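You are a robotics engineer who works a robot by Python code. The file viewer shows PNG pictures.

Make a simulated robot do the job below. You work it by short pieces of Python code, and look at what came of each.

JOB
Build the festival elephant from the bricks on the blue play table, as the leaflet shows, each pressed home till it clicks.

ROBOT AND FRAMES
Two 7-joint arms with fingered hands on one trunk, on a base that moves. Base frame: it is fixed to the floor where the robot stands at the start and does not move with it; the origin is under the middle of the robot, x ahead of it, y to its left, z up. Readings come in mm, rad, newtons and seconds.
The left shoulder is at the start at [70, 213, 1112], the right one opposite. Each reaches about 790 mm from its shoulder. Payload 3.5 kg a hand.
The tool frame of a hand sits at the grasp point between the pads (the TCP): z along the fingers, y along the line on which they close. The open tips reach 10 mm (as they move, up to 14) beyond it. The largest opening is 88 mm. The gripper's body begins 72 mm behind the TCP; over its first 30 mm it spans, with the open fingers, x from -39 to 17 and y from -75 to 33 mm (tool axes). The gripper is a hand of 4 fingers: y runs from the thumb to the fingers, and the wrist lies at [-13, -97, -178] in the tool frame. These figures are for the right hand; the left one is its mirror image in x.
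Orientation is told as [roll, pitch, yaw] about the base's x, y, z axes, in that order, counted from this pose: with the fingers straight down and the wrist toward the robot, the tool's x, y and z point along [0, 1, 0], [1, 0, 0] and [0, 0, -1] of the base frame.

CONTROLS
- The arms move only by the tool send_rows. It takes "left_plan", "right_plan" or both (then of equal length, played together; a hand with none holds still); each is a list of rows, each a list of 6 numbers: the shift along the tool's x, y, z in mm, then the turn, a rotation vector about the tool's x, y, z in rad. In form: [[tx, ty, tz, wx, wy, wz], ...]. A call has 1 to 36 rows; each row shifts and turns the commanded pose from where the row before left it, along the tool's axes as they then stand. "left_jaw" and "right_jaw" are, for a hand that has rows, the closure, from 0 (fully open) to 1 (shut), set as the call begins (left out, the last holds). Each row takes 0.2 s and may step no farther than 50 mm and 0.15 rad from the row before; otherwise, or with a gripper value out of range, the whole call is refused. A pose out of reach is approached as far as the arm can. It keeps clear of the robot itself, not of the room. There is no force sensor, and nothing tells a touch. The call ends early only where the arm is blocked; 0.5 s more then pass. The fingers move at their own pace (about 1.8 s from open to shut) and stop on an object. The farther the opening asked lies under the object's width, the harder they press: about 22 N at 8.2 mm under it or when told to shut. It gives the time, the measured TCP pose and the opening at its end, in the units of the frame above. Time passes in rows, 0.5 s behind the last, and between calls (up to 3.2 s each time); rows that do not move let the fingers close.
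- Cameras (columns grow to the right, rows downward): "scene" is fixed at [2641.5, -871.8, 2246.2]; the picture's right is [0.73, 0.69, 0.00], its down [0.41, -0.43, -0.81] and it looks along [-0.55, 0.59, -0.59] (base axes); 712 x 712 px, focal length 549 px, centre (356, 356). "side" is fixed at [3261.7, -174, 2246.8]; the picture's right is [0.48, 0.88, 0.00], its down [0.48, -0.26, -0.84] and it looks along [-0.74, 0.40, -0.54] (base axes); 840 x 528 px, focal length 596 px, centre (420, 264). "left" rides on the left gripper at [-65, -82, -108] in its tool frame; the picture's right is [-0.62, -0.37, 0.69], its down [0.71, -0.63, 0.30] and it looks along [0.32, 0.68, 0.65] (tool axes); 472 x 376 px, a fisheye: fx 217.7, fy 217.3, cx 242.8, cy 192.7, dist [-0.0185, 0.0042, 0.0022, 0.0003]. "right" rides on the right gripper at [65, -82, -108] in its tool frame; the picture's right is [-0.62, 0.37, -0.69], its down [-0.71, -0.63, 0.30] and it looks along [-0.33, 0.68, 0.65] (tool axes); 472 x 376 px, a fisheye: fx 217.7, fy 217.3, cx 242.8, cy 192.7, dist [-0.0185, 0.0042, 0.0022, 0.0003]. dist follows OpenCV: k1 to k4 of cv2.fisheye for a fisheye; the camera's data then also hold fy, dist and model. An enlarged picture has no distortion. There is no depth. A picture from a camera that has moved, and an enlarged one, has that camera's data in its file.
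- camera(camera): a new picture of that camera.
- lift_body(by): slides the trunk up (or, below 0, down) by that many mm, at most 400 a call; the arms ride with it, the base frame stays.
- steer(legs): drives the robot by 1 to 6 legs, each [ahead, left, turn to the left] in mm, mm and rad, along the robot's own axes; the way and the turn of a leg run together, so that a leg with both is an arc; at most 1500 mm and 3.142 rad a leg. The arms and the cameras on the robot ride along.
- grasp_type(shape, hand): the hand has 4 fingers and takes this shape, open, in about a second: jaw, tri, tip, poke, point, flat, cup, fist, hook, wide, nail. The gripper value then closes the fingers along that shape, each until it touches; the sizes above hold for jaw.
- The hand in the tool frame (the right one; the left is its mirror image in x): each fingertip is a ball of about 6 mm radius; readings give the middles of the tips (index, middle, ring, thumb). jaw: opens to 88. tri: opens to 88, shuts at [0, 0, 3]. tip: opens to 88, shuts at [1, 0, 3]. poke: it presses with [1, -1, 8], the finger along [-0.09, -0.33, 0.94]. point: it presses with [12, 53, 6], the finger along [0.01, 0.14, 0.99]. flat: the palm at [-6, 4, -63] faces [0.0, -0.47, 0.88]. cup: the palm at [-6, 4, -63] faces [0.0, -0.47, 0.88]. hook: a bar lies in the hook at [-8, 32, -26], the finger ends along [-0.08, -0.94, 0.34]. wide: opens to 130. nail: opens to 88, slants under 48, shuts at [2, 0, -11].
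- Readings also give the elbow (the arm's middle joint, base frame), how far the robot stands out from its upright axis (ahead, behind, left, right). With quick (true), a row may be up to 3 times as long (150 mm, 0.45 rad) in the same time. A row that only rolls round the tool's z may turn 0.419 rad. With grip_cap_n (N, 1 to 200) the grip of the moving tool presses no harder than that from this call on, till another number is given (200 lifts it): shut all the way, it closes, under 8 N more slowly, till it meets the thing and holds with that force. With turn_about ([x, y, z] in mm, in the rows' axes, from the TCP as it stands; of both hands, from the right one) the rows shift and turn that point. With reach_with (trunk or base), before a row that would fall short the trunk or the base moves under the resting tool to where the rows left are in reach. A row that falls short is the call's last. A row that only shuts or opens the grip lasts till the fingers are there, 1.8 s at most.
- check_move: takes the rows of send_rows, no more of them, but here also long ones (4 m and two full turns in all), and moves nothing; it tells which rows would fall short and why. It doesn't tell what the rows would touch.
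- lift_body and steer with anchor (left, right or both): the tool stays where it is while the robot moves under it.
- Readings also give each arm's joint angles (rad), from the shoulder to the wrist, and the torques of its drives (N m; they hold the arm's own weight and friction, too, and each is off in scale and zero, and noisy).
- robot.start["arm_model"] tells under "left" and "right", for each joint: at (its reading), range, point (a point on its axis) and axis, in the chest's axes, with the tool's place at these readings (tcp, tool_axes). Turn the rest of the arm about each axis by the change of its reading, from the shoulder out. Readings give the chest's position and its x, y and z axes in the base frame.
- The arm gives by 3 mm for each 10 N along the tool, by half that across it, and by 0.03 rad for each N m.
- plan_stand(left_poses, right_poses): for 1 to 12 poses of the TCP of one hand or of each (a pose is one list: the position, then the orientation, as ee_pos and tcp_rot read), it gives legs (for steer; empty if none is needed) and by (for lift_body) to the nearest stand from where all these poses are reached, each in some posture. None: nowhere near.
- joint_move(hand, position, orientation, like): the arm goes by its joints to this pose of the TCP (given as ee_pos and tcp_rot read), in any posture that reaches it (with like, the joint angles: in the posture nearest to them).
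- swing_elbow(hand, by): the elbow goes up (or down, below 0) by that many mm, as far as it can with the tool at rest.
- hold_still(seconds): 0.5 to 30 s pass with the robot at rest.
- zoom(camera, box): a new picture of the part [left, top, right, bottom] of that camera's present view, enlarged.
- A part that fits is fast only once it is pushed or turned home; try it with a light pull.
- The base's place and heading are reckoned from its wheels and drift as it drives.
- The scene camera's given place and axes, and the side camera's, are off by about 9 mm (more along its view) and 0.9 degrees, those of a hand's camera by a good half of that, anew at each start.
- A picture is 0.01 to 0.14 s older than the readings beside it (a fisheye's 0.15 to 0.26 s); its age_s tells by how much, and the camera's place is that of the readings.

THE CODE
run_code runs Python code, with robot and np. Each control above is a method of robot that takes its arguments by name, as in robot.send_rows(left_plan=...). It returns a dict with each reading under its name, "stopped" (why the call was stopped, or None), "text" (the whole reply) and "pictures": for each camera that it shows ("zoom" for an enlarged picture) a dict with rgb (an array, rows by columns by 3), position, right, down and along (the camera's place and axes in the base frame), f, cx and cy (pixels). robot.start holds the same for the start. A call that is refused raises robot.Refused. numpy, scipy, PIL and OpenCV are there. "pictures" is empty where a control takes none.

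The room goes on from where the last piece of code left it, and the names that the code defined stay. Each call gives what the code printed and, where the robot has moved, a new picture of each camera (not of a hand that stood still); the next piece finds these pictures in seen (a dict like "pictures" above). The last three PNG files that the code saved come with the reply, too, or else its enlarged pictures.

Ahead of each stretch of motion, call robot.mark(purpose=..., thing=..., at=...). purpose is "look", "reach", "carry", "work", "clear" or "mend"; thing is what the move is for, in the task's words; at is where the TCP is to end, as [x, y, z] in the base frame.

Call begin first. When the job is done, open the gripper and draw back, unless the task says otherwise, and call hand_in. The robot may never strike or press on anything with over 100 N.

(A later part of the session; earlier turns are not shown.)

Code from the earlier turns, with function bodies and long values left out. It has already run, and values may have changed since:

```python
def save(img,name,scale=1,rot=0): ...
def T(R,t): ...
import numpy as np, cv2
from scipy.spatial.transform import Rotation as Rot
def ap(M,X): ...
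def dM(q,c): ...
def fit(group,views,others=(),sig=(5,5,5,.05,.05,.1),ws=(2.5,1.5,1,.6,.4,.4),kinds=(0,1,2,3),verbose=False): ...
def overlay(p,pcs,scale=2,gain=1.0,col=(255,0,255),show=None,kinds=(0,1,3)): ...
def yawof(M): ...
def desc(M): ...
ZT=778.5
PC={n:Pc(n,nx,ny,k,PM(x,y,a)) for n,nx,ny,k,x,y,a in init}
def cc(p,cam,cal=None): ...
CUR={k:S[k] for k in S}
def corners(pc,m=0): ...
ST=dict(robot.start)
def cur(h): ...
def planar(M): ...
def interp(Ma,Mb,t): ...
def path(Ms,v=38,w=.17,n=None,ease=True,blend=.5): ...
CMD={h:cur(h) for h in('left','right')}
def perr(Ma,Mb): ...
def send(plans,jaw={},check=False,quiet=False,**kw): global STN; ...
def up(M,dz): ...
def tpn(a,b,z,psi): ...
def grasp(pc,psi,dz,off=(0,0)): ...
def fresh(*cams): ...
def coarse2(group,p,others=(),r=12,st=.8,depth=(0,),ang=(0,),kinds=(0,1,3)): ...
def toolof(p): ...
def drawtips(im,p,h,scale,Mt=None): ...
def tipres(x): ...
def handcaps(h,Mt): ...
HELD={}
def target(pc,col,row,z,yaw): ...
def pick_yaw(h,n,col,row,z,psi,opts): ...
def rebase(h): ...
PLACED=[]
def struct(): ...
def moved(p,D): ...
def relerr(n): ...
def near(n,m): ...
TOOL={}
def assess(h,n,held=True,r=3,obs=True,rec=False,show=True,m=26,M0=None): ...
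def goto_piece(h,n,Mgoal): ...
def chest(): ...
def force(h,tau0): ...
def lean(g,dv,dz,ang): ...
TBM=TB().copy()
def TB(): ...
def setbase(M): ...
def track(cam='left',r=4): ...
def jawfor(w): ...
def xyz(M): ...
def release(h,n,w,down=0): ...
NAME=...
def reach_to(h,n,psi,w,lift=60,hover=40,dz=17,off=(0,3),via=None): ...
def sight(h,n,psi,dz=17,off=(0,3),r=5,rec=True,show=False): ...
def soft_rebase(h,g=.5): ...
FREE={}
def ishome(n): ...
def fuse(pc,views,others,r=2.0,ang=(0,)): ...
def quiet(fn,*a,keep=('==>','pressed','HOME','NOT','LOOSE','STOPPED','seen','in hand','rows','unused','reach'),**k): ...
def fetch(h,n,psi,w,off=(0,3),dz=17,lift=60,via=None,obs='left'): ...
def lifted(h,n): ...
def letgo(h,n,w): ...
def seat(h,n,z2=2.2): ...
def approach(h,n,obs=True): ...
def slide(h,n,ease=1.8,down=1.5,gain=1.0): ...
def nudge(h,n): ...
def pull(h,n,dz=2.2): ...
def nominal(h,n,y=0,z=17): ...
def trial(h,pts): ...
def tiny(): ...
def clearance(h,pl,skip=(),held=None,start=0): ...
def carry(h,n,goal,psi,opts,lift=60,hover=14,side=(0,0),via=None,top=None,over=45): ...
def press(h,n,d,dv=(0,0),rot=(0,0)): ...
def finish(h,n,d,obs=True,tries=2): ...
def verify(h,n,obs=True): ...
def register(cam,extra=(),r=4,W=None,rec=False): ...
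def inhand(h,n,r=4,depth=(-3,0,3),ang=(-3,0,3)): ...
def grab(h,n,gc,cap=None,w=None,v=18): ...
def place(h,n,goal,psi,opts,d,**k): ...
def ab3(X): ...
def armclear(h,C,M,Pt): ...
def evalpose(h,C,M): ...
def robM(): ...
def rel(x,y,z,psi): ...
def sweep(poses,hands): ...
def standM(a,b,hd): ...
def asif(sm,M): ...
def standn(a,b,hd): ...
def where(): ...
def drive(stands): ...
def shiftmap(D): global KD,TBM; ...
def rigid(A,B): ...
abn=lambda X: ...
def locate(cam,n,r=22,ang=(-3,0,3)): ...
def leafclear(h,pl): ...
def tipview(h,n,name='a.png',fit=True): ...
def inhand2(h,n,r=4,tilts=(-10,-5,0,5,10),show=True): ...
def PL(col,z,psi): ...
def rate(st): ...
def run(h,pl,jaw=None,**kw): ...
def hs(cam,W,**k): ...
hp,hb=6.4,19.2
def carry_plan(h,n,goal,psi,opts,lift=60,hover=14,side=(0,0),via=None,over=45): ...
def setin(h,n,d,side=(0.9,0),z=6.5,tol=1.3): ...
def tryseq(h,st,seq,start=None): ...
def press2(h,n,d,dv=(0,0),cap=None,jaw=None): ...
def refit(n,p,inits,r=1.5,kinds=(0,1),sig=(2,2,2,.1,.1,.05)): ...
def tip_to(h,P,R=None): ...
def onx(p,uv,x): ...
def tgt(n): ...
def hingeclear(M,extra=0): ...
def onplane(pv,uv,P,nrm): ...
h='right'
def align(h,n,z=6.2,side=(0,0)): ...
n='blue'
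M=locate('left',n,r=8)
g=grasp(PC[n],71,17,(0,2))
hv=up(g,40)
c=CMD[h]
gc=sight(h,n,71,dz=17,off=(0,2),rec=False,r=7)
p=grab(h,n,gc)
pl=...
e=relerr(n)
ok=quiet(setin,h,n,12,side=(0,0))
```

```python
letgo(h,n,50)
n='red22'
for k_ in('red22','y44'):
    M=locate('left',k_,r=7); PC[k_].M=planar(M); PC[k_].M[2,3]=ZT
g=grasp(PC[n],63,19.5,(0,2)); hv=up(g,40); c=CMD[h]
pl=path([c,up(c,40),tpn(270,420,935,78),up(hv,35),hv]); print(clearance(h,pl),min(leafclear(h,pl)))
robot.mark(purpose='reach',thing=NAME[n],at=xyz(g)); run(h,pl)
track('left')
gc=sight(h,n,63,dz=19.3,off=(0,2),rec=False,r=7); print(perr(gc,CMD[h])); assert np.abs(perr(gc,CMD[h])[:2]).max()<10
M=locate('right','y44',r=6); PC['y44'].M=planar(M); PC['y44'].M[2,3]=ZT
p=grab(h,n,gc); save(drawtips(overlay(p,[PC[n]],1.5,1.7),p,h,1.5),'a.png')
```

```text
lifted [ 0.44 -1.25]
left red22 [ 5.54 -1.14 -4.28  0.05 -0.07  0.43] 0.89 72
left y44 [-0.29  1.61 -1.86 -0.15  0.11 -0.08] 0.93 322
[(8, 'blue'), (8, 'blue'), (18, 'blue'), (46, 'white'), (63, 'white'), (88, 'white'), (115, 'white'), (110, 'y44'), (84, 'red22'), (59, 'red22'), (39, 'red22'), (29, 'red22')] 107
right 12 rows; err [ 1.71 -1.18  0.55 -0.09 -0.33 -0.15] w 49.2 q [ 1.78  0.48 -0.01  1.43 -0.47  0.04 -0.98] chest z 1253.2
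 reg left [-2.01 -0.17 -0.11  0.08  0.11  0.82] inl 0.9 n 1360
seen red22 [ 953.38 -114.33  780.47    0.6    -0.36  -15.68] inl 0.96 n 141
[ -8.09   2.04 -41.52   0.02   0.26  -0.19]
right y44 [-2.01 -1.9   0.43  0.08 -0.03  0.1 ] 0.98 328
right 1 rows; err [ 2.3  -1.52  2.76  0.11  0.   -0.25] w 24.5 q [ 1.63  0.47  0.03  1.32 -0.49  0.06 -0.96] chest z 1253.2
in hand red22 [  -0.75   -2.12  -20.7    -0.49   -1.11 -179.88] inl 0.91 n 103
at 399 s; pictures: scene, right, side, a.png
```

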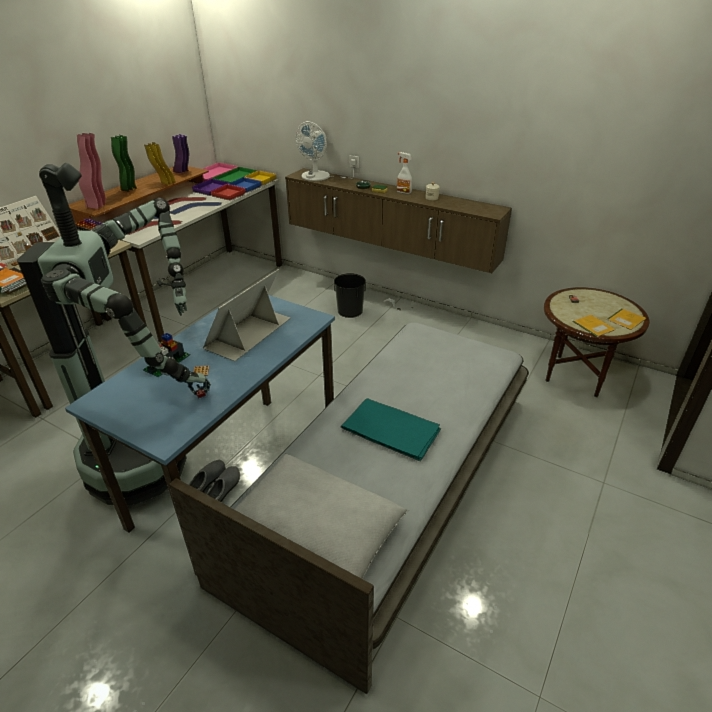

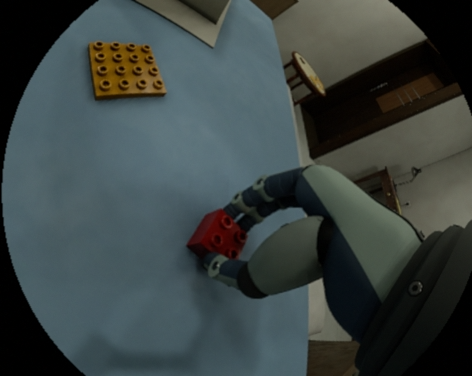

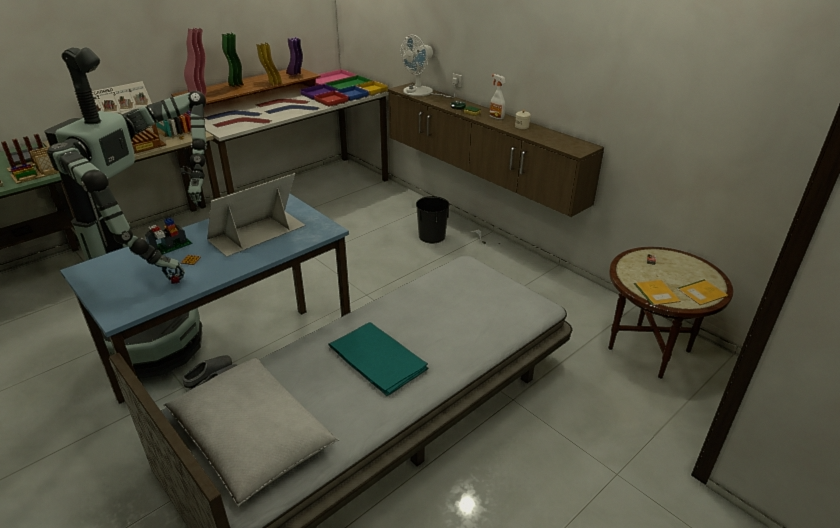

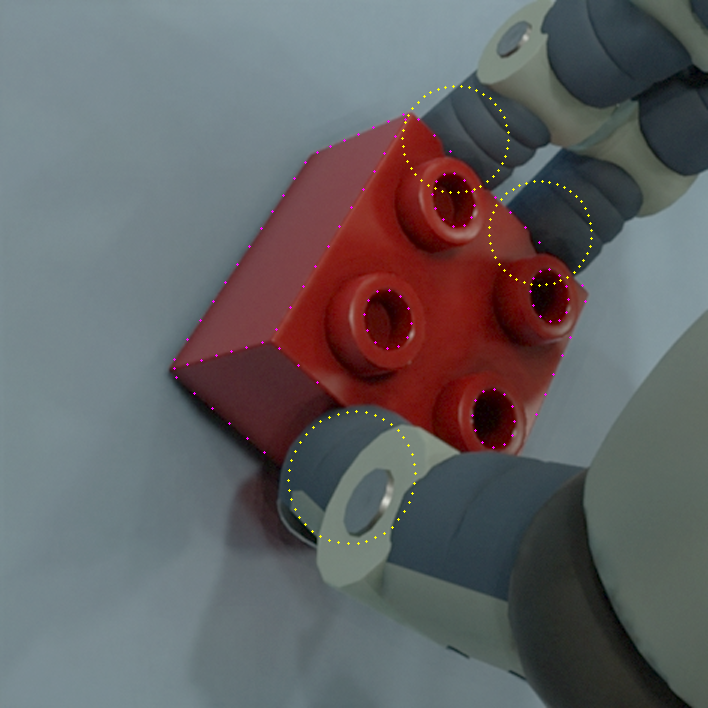

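```python
REAL=(PC['base'],list(PLACED))
PC['green']=PC['base']; PC['base']=PC['y44']; PLACED.clear()
print(yawof(np.linalg.inv(TBM)@PC['base'].M)-13)
# pick_yaw counts psi from (base yaw + 90): the table's 37.5 deg is -90 there
pl=carry_plan(h,n,(5.5,2.5,hp),-90,(0,90,180,-90),lift=35,over=22,hover=14)
print(yawof(np.linalg.inv(TBM)@pl[-1])-13-90,clearance(h,pl,held=n)); print(send({h:pl+[up(pl[-1],-14),up(pl[-1],-25)]},check=True).split('\nright fingertips')[0][:200])
robot.mark(purpose='carry',thing=NAME[n],at=xyz(tgt(n)@np.linalg.inv(HELD[h,n])))
run(h,pl); v=assess(h,n,r=4,m=20)
```

```text
37.47296041236886
8 rows clearance [(9, 'y44')] leaflet 116
37.35885711890853 [(107, 'y44'), (93, 'y44'), (67, 'y44'), (43, 'y44'), (28, 'y44'), (25, 'y44'), (18, 'y44'), (9, 'y44')]
every row is in reach
right 8 rows; err [ 2.21 -0.61  0.35 -0.22 -0.3   0.07] w 26.9 q [ 1.74  0.18  0.38  1.76  0.23  0.64 -0.27] chest z 1250.2
 reg right [ 1.17  0.48 -2.85 -0.12 -0.02 -0.05] inl 0.96 n 158
 reg left [ 1.81  0.52 -0.59 -0.01  0.05 -0.18] inl 1.0 n 219
    right [-1.01 -0.34 17.4   0.02 -0.67  0.27] 0.89/87 | left [-0.99 -1.56 19.35  0.26 -0.24  0.68] 0.79/82
 ==> red22 [-2.29  0.48 19.11  0.26  0.19  0.04] sd [0.42 0.17 0.4  0.43 0.44 0.32]
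 slip in hand [ 0.84  2.44  1.76  0.16 -0.37 -0.32] w 26.9
at 401 s; pictures: scene, right, side, a.png
```

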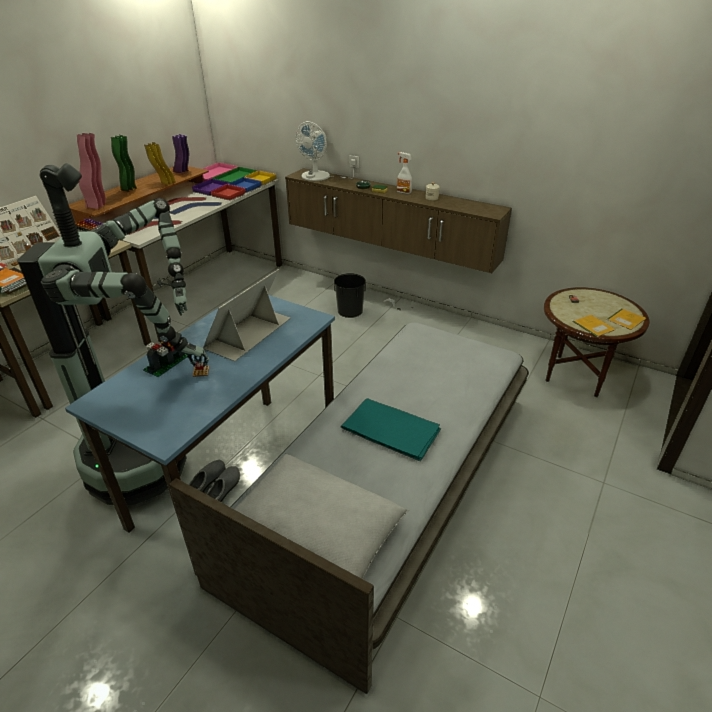

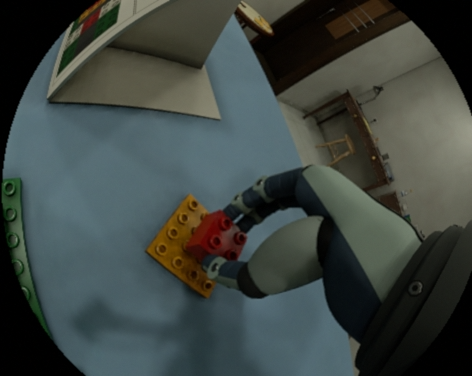

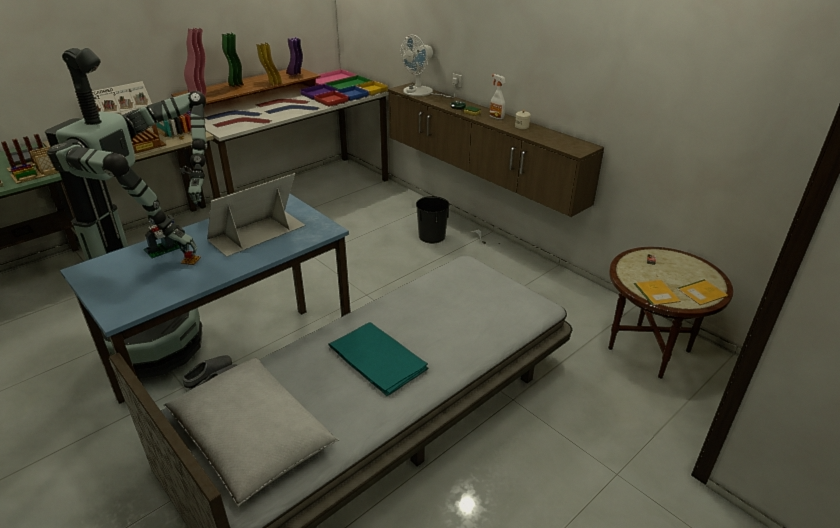

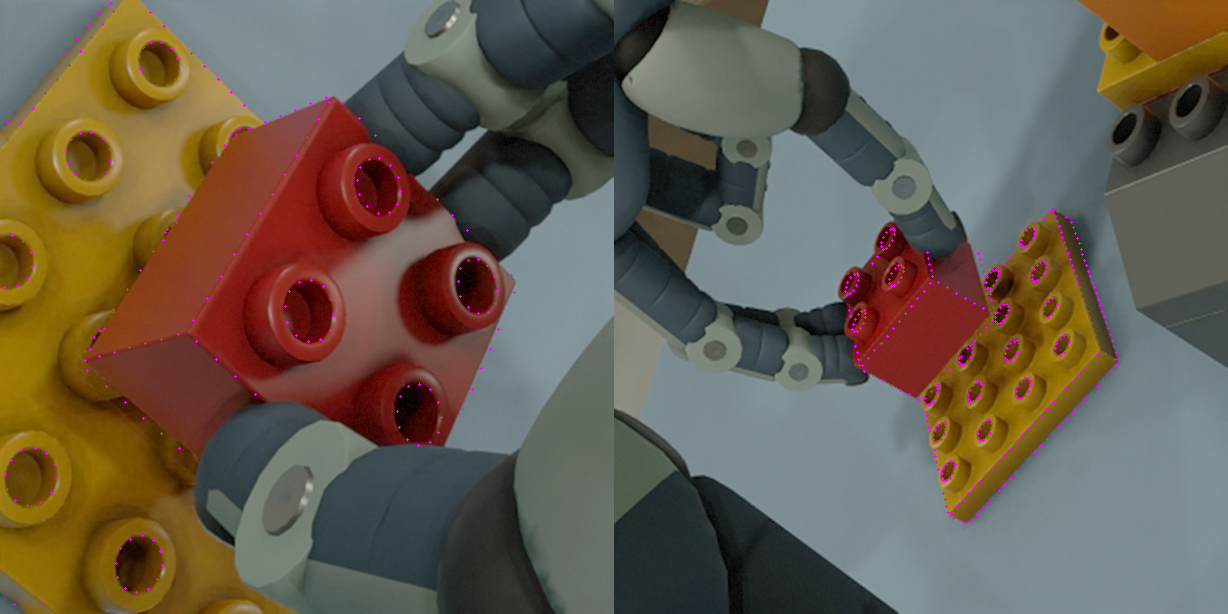

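```python
fresh('left','right'); p=inhand(h,n)
print('by readings',(cur(h)@HELD[h,n])[2,3]-ZT-hp,(toolof(cc(CUR[h],h))@HELD[h,n])[2,3]-ZT-hp)
D2,_=register('left',[PC[n]]); 
pL=moved(hs('left',ap(np.linalg.inv(D2),corners(PC[n],14))),D2)
for z0 in(15,17,19):
    PC[n].M=up(tgt(n),z0); coarse2(PC[n],pL,struct(),r=3,st=.3); f=fit(PC[n],[pL],struct(),sig=(2,2,2,.02,.02,.03),ws=(1.,.7,.5,.35,.3,.3),kinds=(0,1)); print(relerr(n),round(f['inl'],2),f['n'])
save(overlay(pL,struct()+[PC[n]],2,1.7),'a.png')
```

```text
in hand red22 [ -0.92  -1.1  -20.89   0.02  -1.03 179.99] inl 0.9 n 104
by readings 14.161651969759395 14.304359347210356
 reg left [ 1.84  0.52 -0.62 -0.    0.09 -0.16] inl 1.0 n 203
[-1.64 -0.66 14.75  0.15  0.08  0.39] 0.69 45
[-0.99 -1.71 19.32  0.02 -0.13  0.49] 0.87 84
[-1.34 -1.07 19.64  0.01 -0.05  0.47] 0.89 84
at 401 s; pictures: a.png
```

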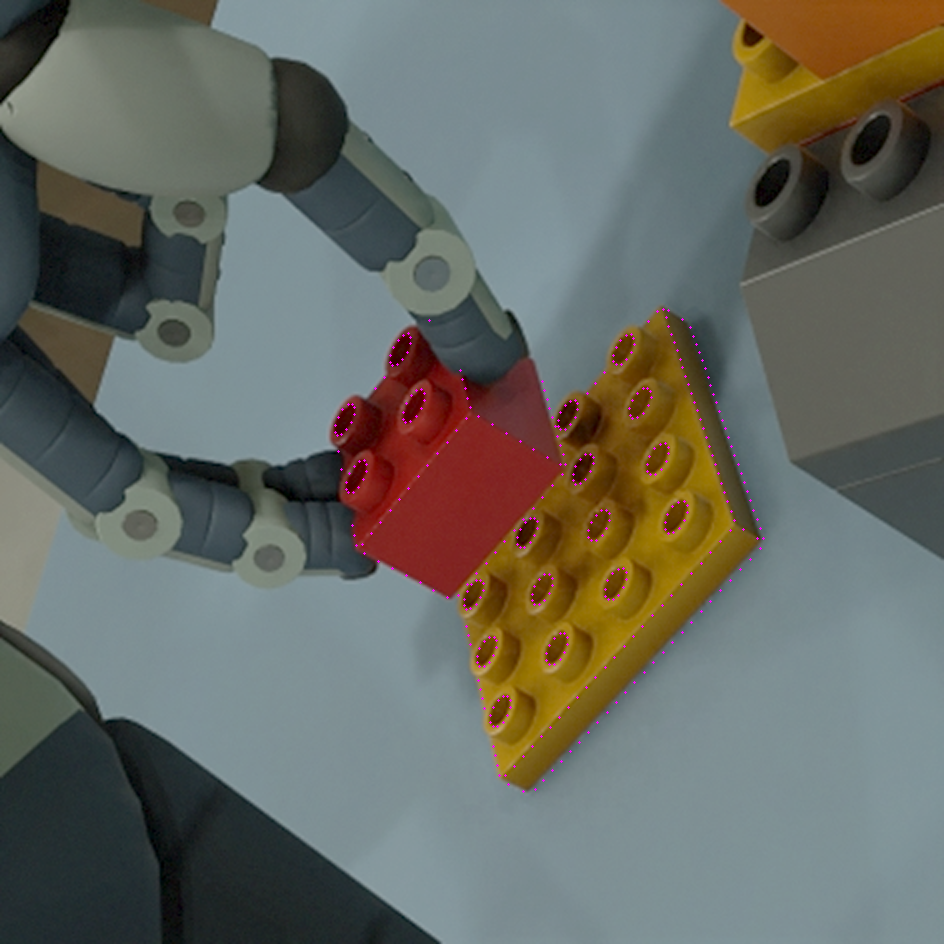

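```python
Hk=HELD[h,n].copy()
PC[n].M=dM(np.r_[PC['base'].M[:3,:3]@[-1.6,0.0,18.6],0,0,np.radians(.3)],tgt(n)[:3,3])@tgt(n); TOOL[h]=PC[n].M@np.linalg.inv(Hk)
align(h,n,z=8.0); v=assess(h,n,r=3,m=20); print((cur(h)@Hk)[2,3]-ZT-hp)
```

```text
reg right [ 1.57  0.01 -1.27 -0.07 -0.17 -0.13] inl 0.93 n 144
 reg left [ 1.1  -0.46  0.18 -0.08 -0.01 -0.23] inl 0.99 n 165
    right [ 0.89  0.37  3.6  -0.36 -1.5   0.54] 0.77/86 | left [ 0.68 -0.44  3.53  0.04 -0.51  0.2 ] 0.82/82
 ==> red22 [ 0.15  0.75  4.12 -0.01 -0.57  0.22] sd [0.49 0.2  0.46 0.49 0.51 0.53]
 slip in hand [-0.07  0.    0.11 -0.15  0.02  0.4 ] w 26.9
3.657240897742531
at 402 s; pictures: scene, right, side, a.png
```

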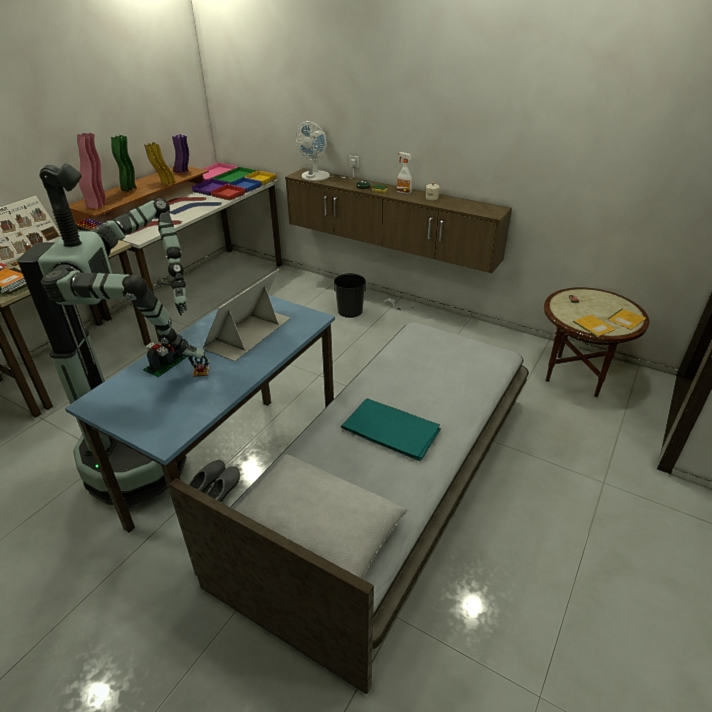

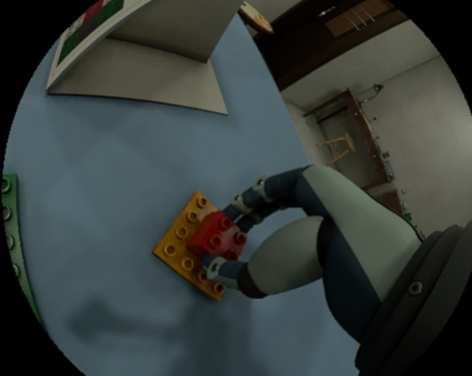

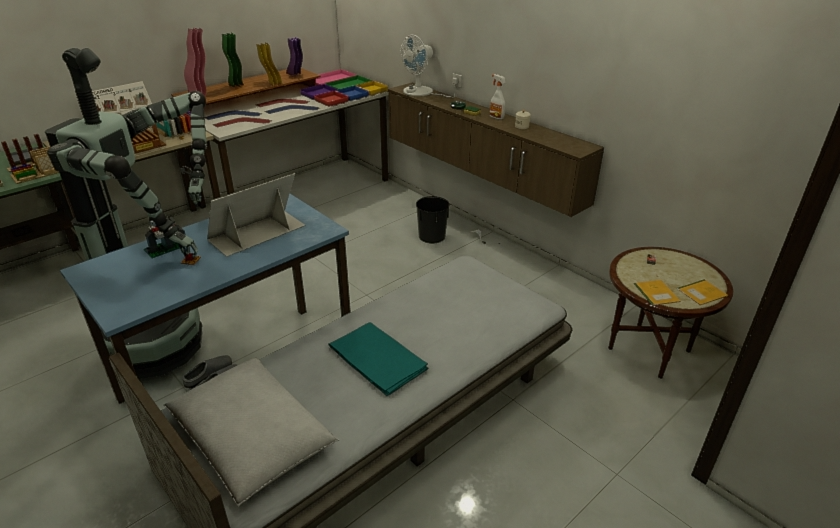

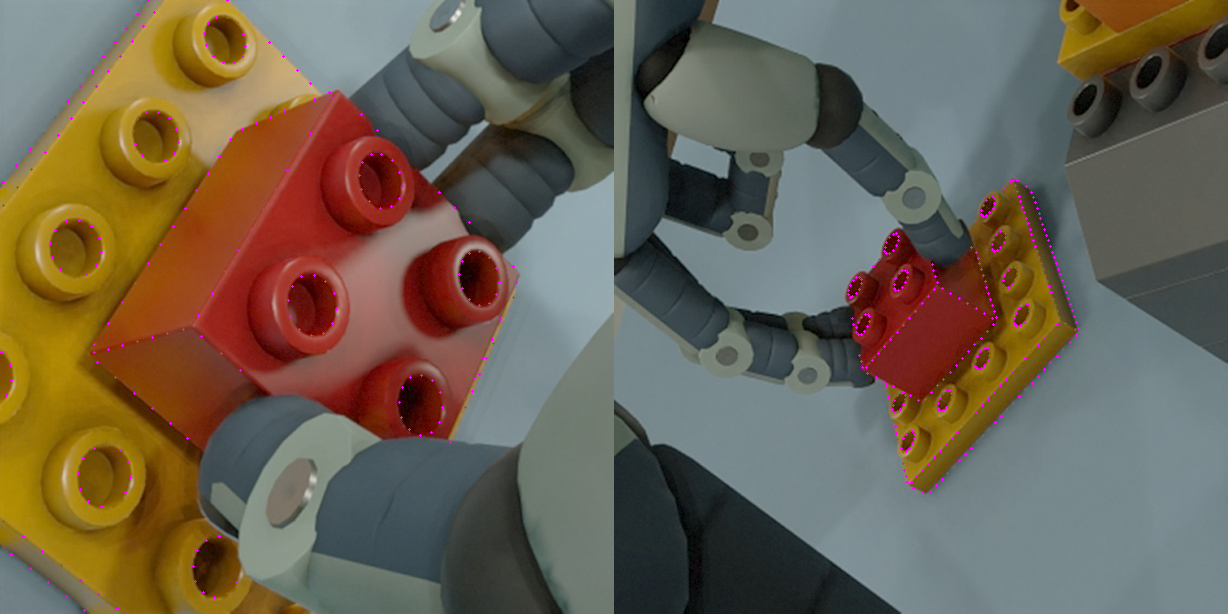

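```python
print(perr(cur(h),CMD[h]),ST['right_joint torques'])
FREE[h]=(np.array(ST[h+'_joint torques']),cur(h)[:3,3]-CMD[h][:3,3],CMD[h]@np.linalg.inv(TOOL[h]))
c=CMD[h]; By=PC['base'].M[:3,:3]; g=T(c[:3,:3],c[:3,3]+By@[-.3,-.5,0])
send({h:[up(g,-.3),up(g,-1.4)]},quiet=True)
print('give',cur(h)[:3,3]-CMD[h][:3,3]-FREE[h][1],'F',force(h,FREE[h][0]))
v=assess(h,n,r=2,m=20); print((cur(h)@Hk)[2,3]-ZT-hp)
```

```text
[ 0.5  -1.29  0.44 -0.31 -0.14 -0.08] [12.76, 0.04, 2.56, -0.7, -0.22, 0.34, 0.0]
give [ 0.12  1.45 -0.4 ] F [ 0.06  0.06 -0.2 ]
 reg right [ 1.22 -0.2  -0.36 -0.21 -0.19  0.03] inl 0.95 n 146
 reg left [ 1.85 -0.83 -0.07 -0.09 -0.07 -0.23] inl 0.99 n 166
    right [ 0.25 -0.22  3.63  0.75 -0.81  0.06] 0.84/81 | left [ 0.1  -0.39  3.53  0.46 -0.37  0.25] 0.77/82
 ==> red22 [ 0.23 -0.24  3.61  0.72 -0.76  0.07] sd [0.41 0.18 0.41 0.39 0.43 0.34]
 slip in hand [ 0.19  0.01  0.01 -0.29 -0.52 -0.04] w 26.9
1.8572408977425763
at 403 s; pictures: scene, side, a.png
```

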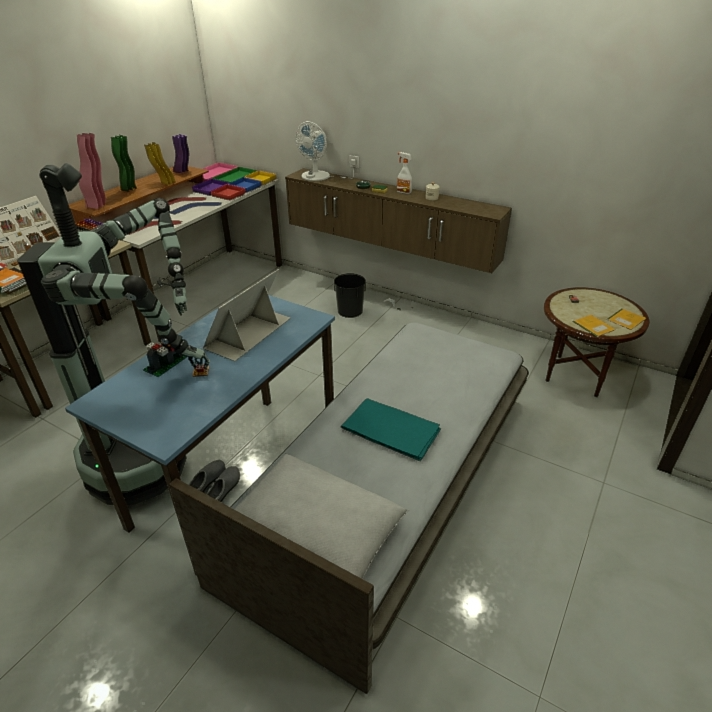

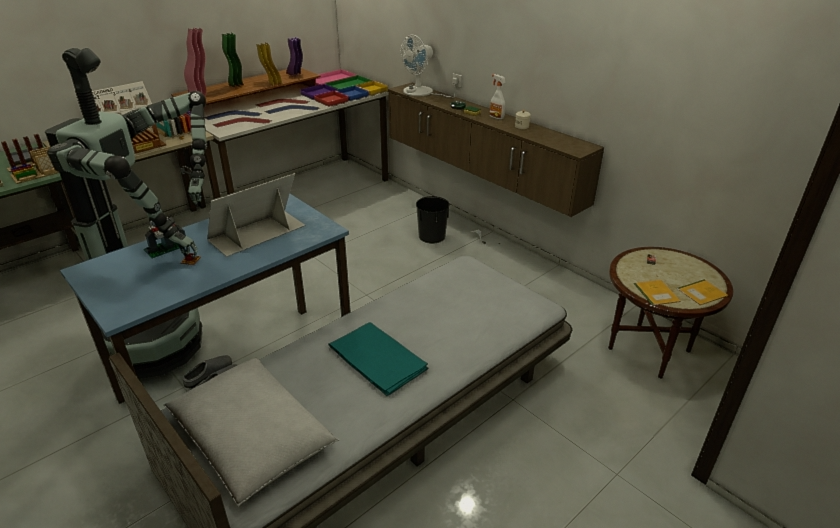

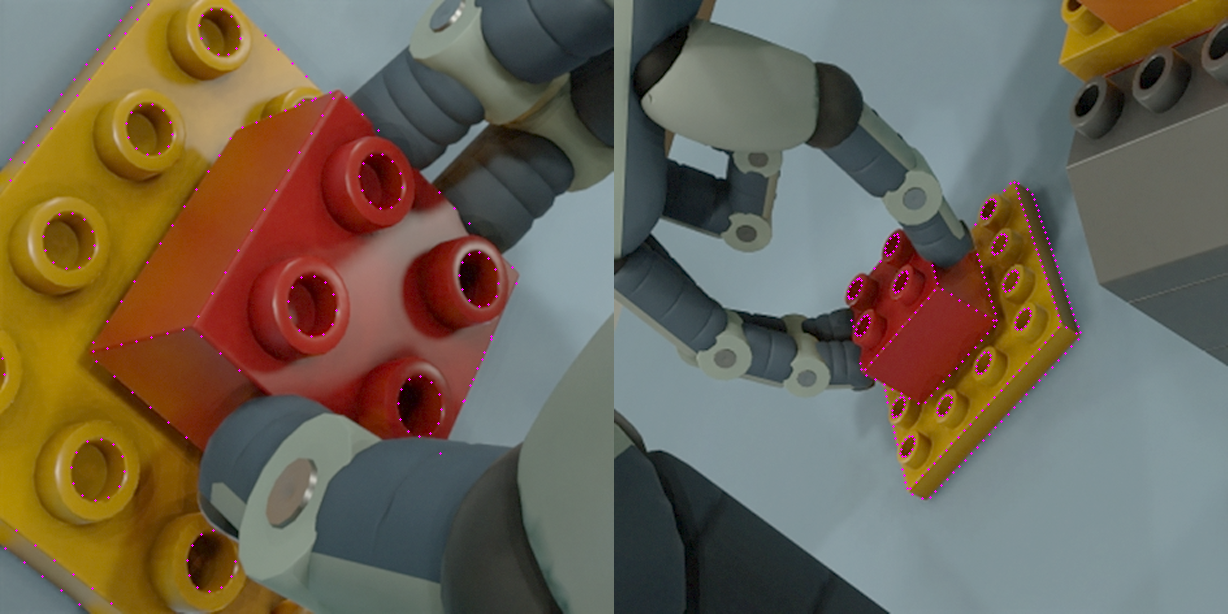

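```python
press(h,n,13)
v=assess(h,n,M0=up(tgt(n),.5),r=2,m=20); print(ishome(n), desc(np.diag([1,-1,-1,1.])@HELD[h,n]))
```

```text
pressed: give [0.82 1.85 8.3 ] F [  1.75   4.81 -20.6 ]
 reg right [ 0.67  1.25  0.5   0.07 -0.25  0.42] inl 0.96 n 142
 reg left [ 0.63 -0.59  0.19 -0.14 -0.12  0.13] inl 0.99 n 163
    right [ 0.08 -0.07  0.02  0.01 -0.3  -0.22] 0.82/82 | left [ 0.01  0.08 -0.14 -0.01  0.07  0.2 ] 0.85/82
 ==> red22 [ 0.13 -0.13 -0.13 -0.01 -0.16 -0.14] sd [0.41 0.17 0.4  0.36 0.38 0.3 ]
 slip in hand [-0.19  0.66  1.5   1.08  0.63  0.34] w 23.4
True [  -0.99   -0.43  -19.27   -0.62   -1.16 -179.3 ]
at 404 s; pictures: scene, right, side, a.png
```

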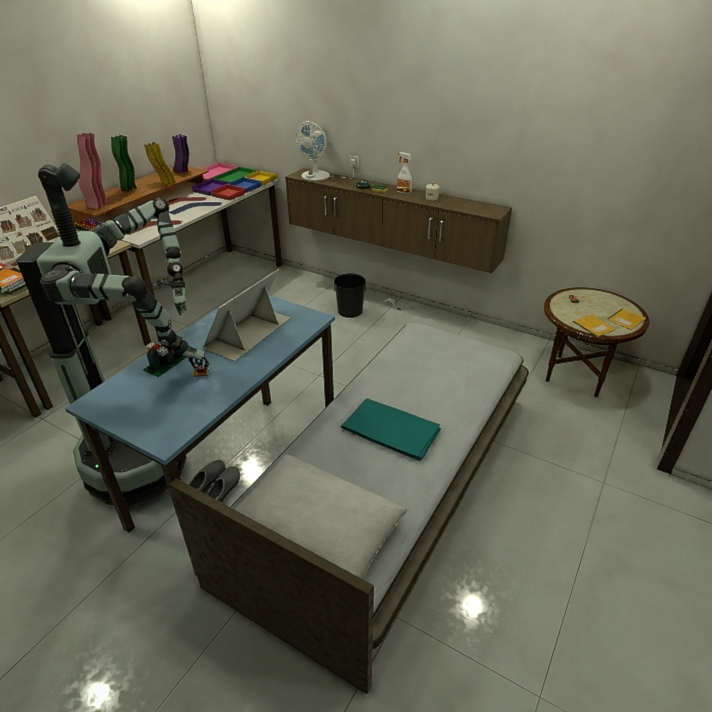

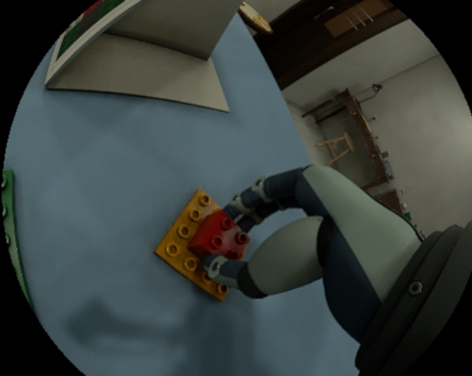

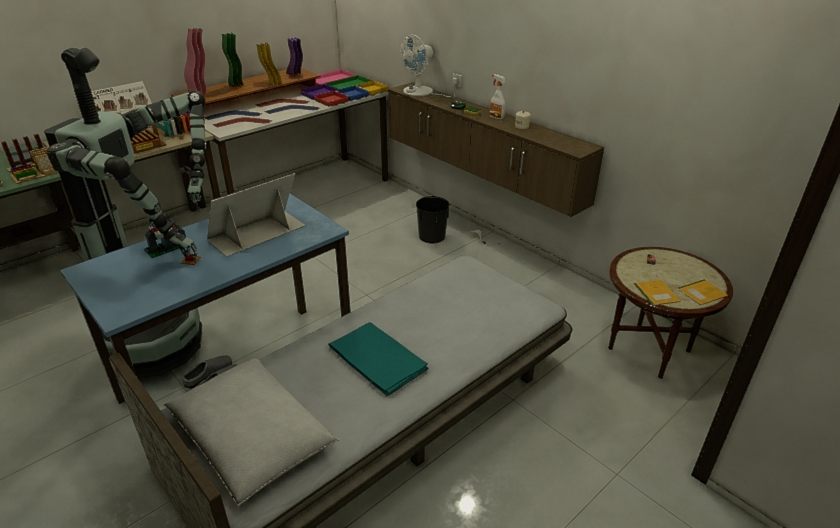

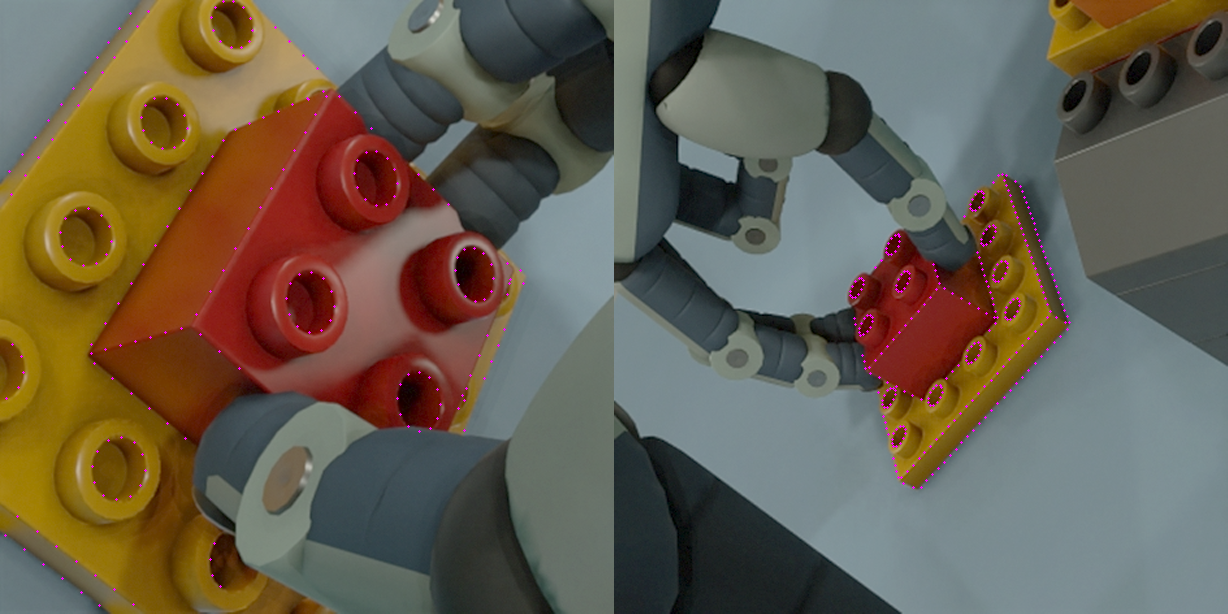

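```python
REL=np.linalg.inv(PC['y44'].M)@tgt('red22')
HELD[h,'y44']=HELD[h,'red22']@np.linalg.inv(REL)
PC['base']=PC.pop('green'); PLACED[:]=REAL[1]
NAME['y44']='yellow 4x4 plate with the red 2x2 brick'
n='y44'; c=CMD[h]
robot.mark(purpose='carry',thing=NAME[n],at=xyz(target(PC[n],3.5,2.5,2*hp+6*hb+26,0)))
run(h,[up(c,z) for z in(5,11,19,28,34)])
def grp(): PC['red22'].M=PC['y44'].M@REL; return [PC['y44'],PC['red22']]
def inhandG():
    fresh(h); Mt=toolof(cc(CUR[h],h)); PC['y44'].M=Mt@HELD[h,'y44']; G_=grp()
    p=hs(h,corners(PC['y44'],8)); coarse2(G_,p,r=3,st=.4,depth=(-2,0,2),ang=(-2,0,2))
    f=fit(G_,[p],sig=(3,3,3,.05,.05,.05),ws=(1.5,1.2,.8,.5,.35,.3,.3),kinds=(0,1)); HELD[h,'y44']=np.linalg.inv(Mt)@PC['y44'].M
    print('in hand',desc(np.diag([1,-1,-1,1.])@HELD[h,'y44']),round(f['inl'],2),f['n'],'height',PC['y44'].M[2,3]-ZT); save(overlay(p,G_,1.5,1.7),'a.png')
inhandG(); HELD.pop((h,'red22'),None)
keep=PC.pop('red22')
pl=carry_plan(h,n,(3.5,2.5,2*hp+6*hb),90,(0,90,180,-90),lift=95,via=[tpn(250,465,965,62)],over=18,hover=14)
print(clearance(h,pl,held=n)); PC['red22']=keep
print(send({h:pl+[up(pl[-1],-14),up(pl[-1],-25)]},check=True).split('\nright fingertips')[0][:200])
```

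```text
right 5 rows; err [ 1.12 -1.04 -0.36 -0.23 -0.22 -0.14] w 22.7 q [ 1.76  0.19  0.41  1.78  0.26  0.64 -0.26] chest z 1250.9
in hand [ -0.84  -0.32 -26.94  -0.96   0.85 -88.93] 0.92 227 height 23.37694618829437
11 rows clearance [(9, 'blue')] leaflet 77
[(87, 'base'), (93, 'base'), (92, 'white'), (84, 'white'), (77, 'white'), (67, 'white'), (49, 'blue'), (30, 'blue'), (25, 'blue'), (18, 'blue'), (9, 'blue')]
every row is in reach
at 406 s; pictures: scene, right, side, a.png
```

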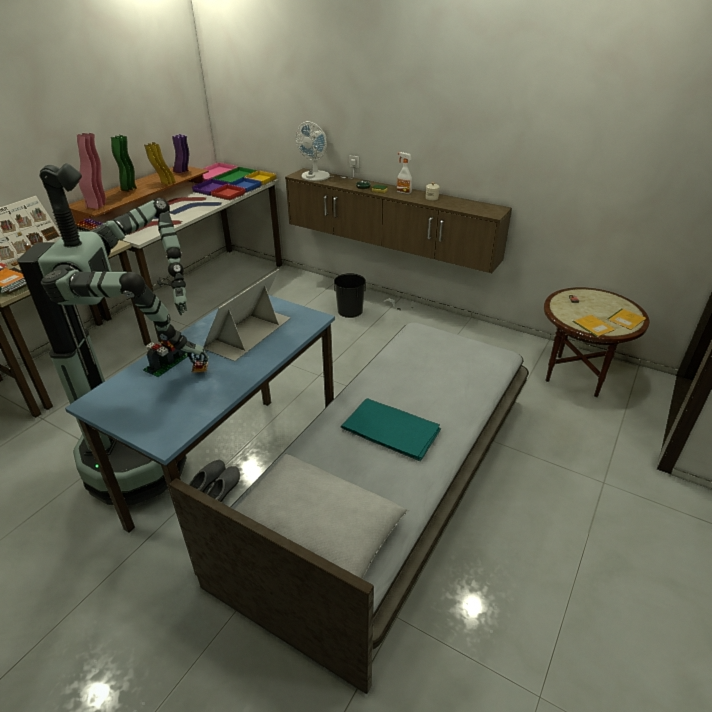

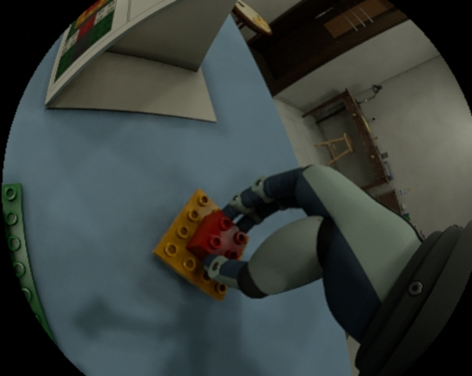

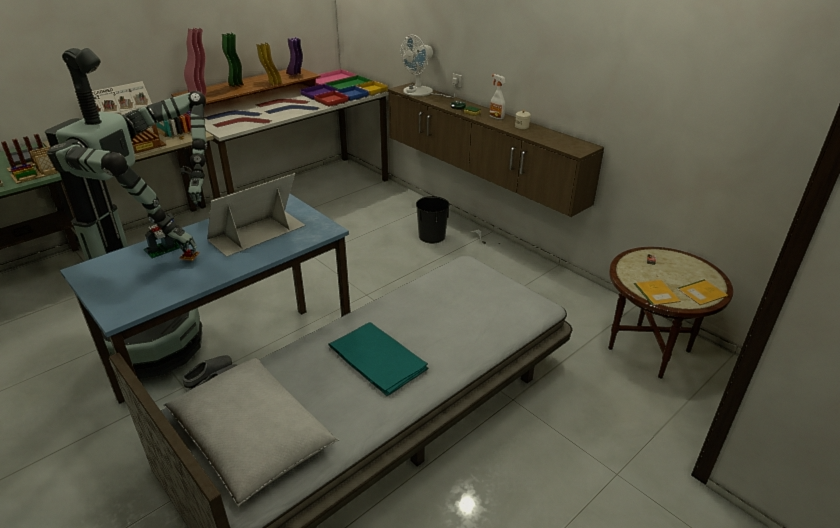

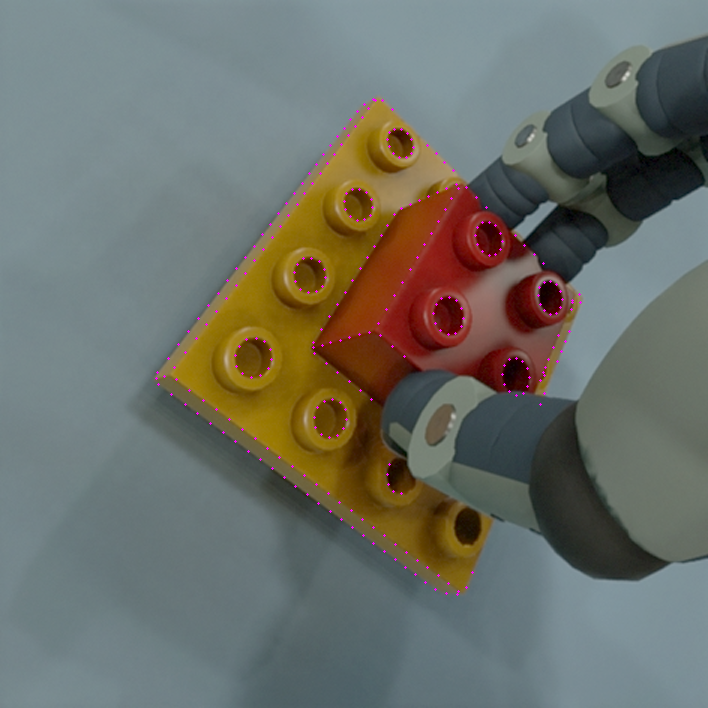

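```python
def assessG(h='right',held=True,r=2.5,show=True,M0=None,**k):
    o='left'; pc=PC['y44']; fresh(h,o); Mt=toolof(cc(CUR[h],h))
    if held: pc.M=Mt@HELD[h,'y44']
    D,ps=register(h,grp(),W=ap(tgt('y44'),[[sx*60,sy*60,z] for sx in(-1,1) for sy in(-1,1) for z in(-70,0)]))
    if held: pc.M=D@pc.M
    if M0 is not None: pc.M=M0.copy()
    G_=grp(); W=np.vstack([corners(x,3) for x in G_]+[corners(PC['orange'],0)])
    p=moved(hs(h,ap(np.linalg.inv(D),W)),D)
    D2,ps2=register(o,G_); p2=moved(hs(o,ap(np.linalg.inv(D2),W)),D2); views=[p,p2]
    M_=pc.M.copy(); c=ap(M_,[0,0,pc.h]); Am=np.diag(1/np.array([5,5,5,.1,.1,.1])**2); bm=np.zeros(6); txt=[]
    for pv in views:
        pc.M=M_.copy(); G_=grp(); coarse2(G_,pv,struct(),r=r,st=.35,ang=(-1.5,0,1.5))
        f=fit(G_,[pv],struct(),sig=(2,2,2,.05,.05,.05),ws=(1.2,.8,.5,.35,.3,.3),kinds=(0,1))
        txt.append(f"{pv['cam']} {relerr('y44')} {f['inl']:.2f}/{f['n']}")
        if f['inl']<.62: continue
        Dq=pc.M@np.linalg.inv(M_); q=np.r_[ap(Dq,c)-c,Rot.from_matrix(Dq[:3,:3]).as_rotvec()]
        d=c-pv['position']; Sg=np.linalg.inv(f['A'])*(1. if f['inl']>.8 else 5); Sg[:3,:3]+=np.outer(d,d)*.0025**2+np.eye(3)*(.1+.0005*np.linalg.norm(d))**2; Sg[3:,3:]+=np.eye(3)*.003**2
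        Wm=np.linalg.inv(Sg); Am+=Wm; bm+=Wm@q
    pc.M=dM(np.linalg.solve(Am,bm),c)@M_; G_=grp(); print('   ',' | '.join(txt)); print(' ==> y44',relerr('y44'))
    TOOL[h]=D@Mt
    if held:
        Hn=np.linalg.inv(TOOL[h])@pc.M; print(' slip in hand',perr(np.diag([1,-1,-1,1.])@Hn,np.diag([1,-1,-1,1.])@HELD[h,'y44']),'w',ST[h+'_width']); HELD[h,'y44']=Hn
    if show: save(np.hstack([overlay(x,struct()+G_,1.3,1.7) for x in views]),'a.png')
    return views
keep=PC.pop('red22')
pl=carry_plan(h,n,(3.5,2.5,2*hp+6*hb),90,(0,90,180,-90),lift=100,via=[tpn(250,465,972,62)],over=20,hover=15); PC['red22']=keep
pl=pl[:-1]+[interp(pl[-2],pl[-1],.75),pl[-1]]
robot.mark(purpose='carry',thing=NAME[n],at=xyz(tgt(n)@np.linalg.inv(HELD[h,n])))
run(h,pl); v=assessG(r=4)
```

```text
11 rows clearance [(10, 'blue')] leaflet 77
right 12 rows; err [ 1.6  -0.62 -0.99  0.06 -0.22 -0.24] w 22.5 q [ 2.11  0.28  0.47  2.34 -0.04  0.5  -1.09] chest z 1252.3
 reg right [-1.74 -1.65 -1.26 -0.02 -0.02  0.04] inl 0.85 n 836
 reg left [-0.07 -0.95  0.19  0.08  0.17 -0.07] inl 0.9 n 1292
    right [-1.38  0.54 16.16 -0.06  0.16 -0.53] 0.93/228 | left [-1.77  0.65 15.91 -0.    0.12 -0.3 ] 0.94/226
 ==> y44 [-1.56  0.69 15.9  -0.04  0.14 -0.45]
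 slip in hand [ 0.69 -0.09 -0.09 -0.11 -0.07 -0.34] w 22.5
at 409 s; pictures: scene, right, side, a.png
```

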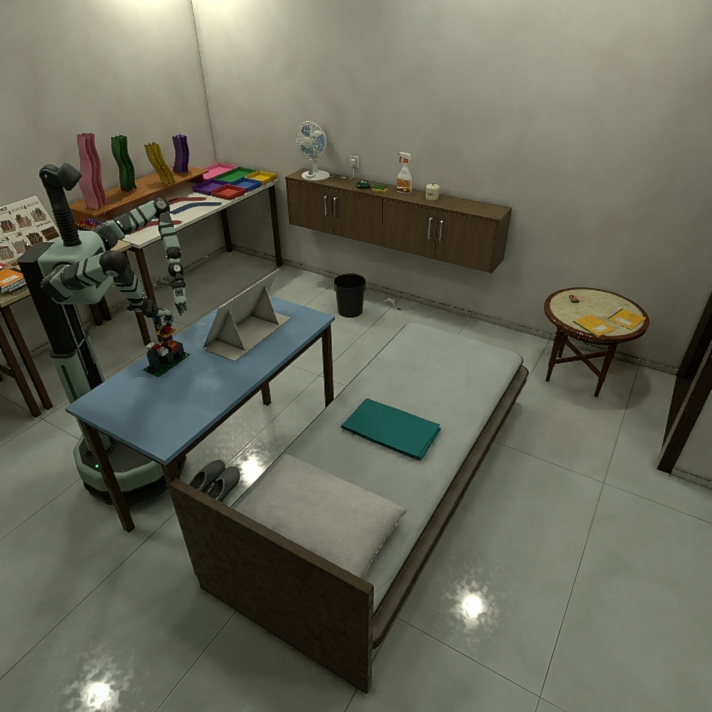

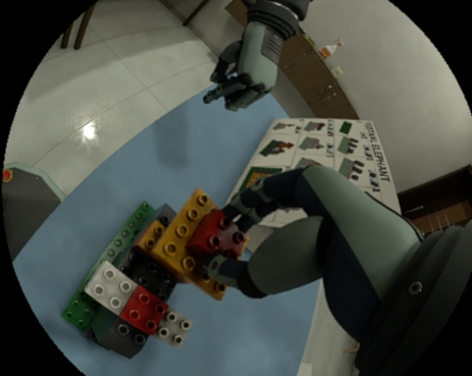

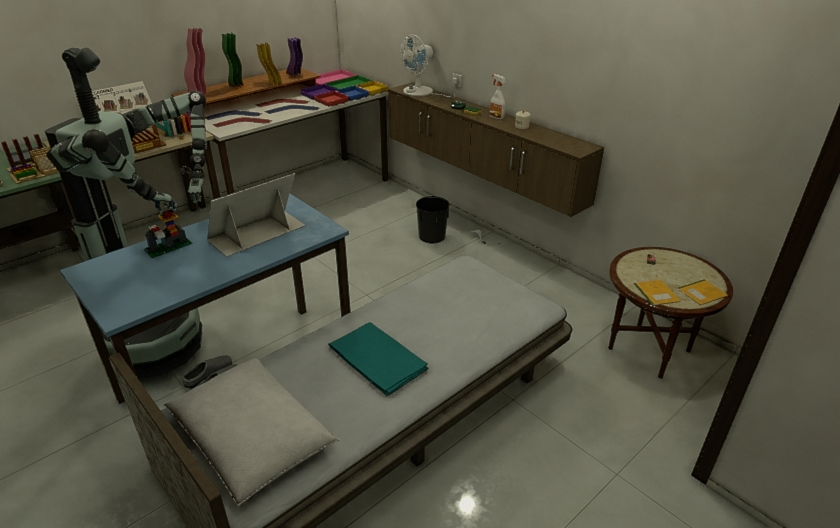

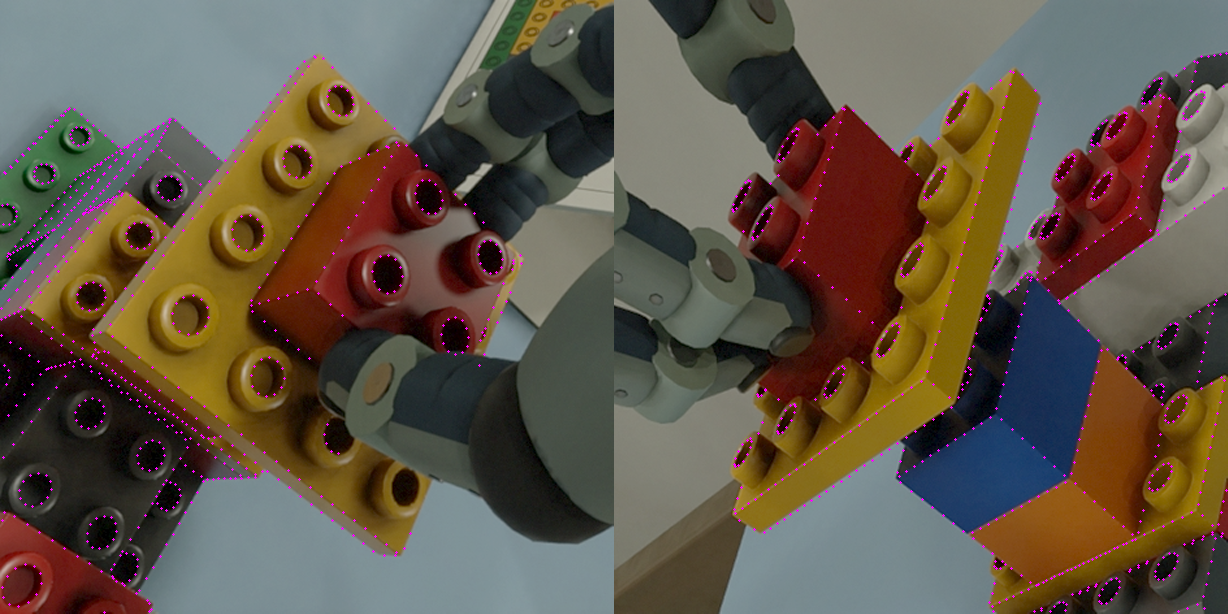

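```python
align(h,n,z=6.8); v=assessG(show=False); e=relerr(n)
if not(e[2]<8 and np.abs(e[:2]).max()<1.3 and np.abs(e[3:]).max()<1.3):
    align(h,n,z=max(5.6,min(e[2]-.6,6.5))); v=assessG(show=False); e=relerr(n)
assert e[2]<8.5 and np.abs(e[:2]).max()<2
seat(h,n); v=assessG(); print('give',cur(h)[:3,3]-CMD[h][:3,3]-FREE[h][1],'F',force(h,FREE[h][0]))
```

```text
reg right [ 0.45 -0.43 -0.61 -0.06 -0.06  0.04] inl 0.85 n 820
 reg left [-0.02 -0.74  0.08  0.06  0.15 -0.07] inl 0.89 n 1205
    right [ 0.86 -1.38  6.67 -0.04  0.1  -0.05] 0.93/227 | left [ 0.44 -1.12  6.33 -0.11  0.1   0.12] 0.92/224
 ==> y44 [ 0.61 -1.18  6.34 -0.09  0.1   0.02]
 slip in hand [ 0.01 -0.06 -0.11  0.01 -0.09  0.  ] w 22.5
 reg right [ 0.08  0.55 -1.38 -0.02 -0.01  0.06] inl 0.85 n 821
 reg left [ 0.07 -0.76  0.17  0.06  0.14 -0.07] inl 0.9 n 1209
    right [ 0.29 -0.94  5.25 -0.09  0.1  -0.03] 0.93/227 | left [-0.1  -0.71  5.02 -0.14  0.11  0.17] 0.93/216
 ==> y44 [ 0.08 -0.76  4.99 -0.13  0.1   0.05]
 slip in hand [ 0.01  0.02  0.03 -0.   -0.01  0.  ] w 22.6
give [-1.67 -0.58 -1.26] F [-1.16  1.07 -2.82]
at 411 s; pictures: scene, right, side, a.png
```

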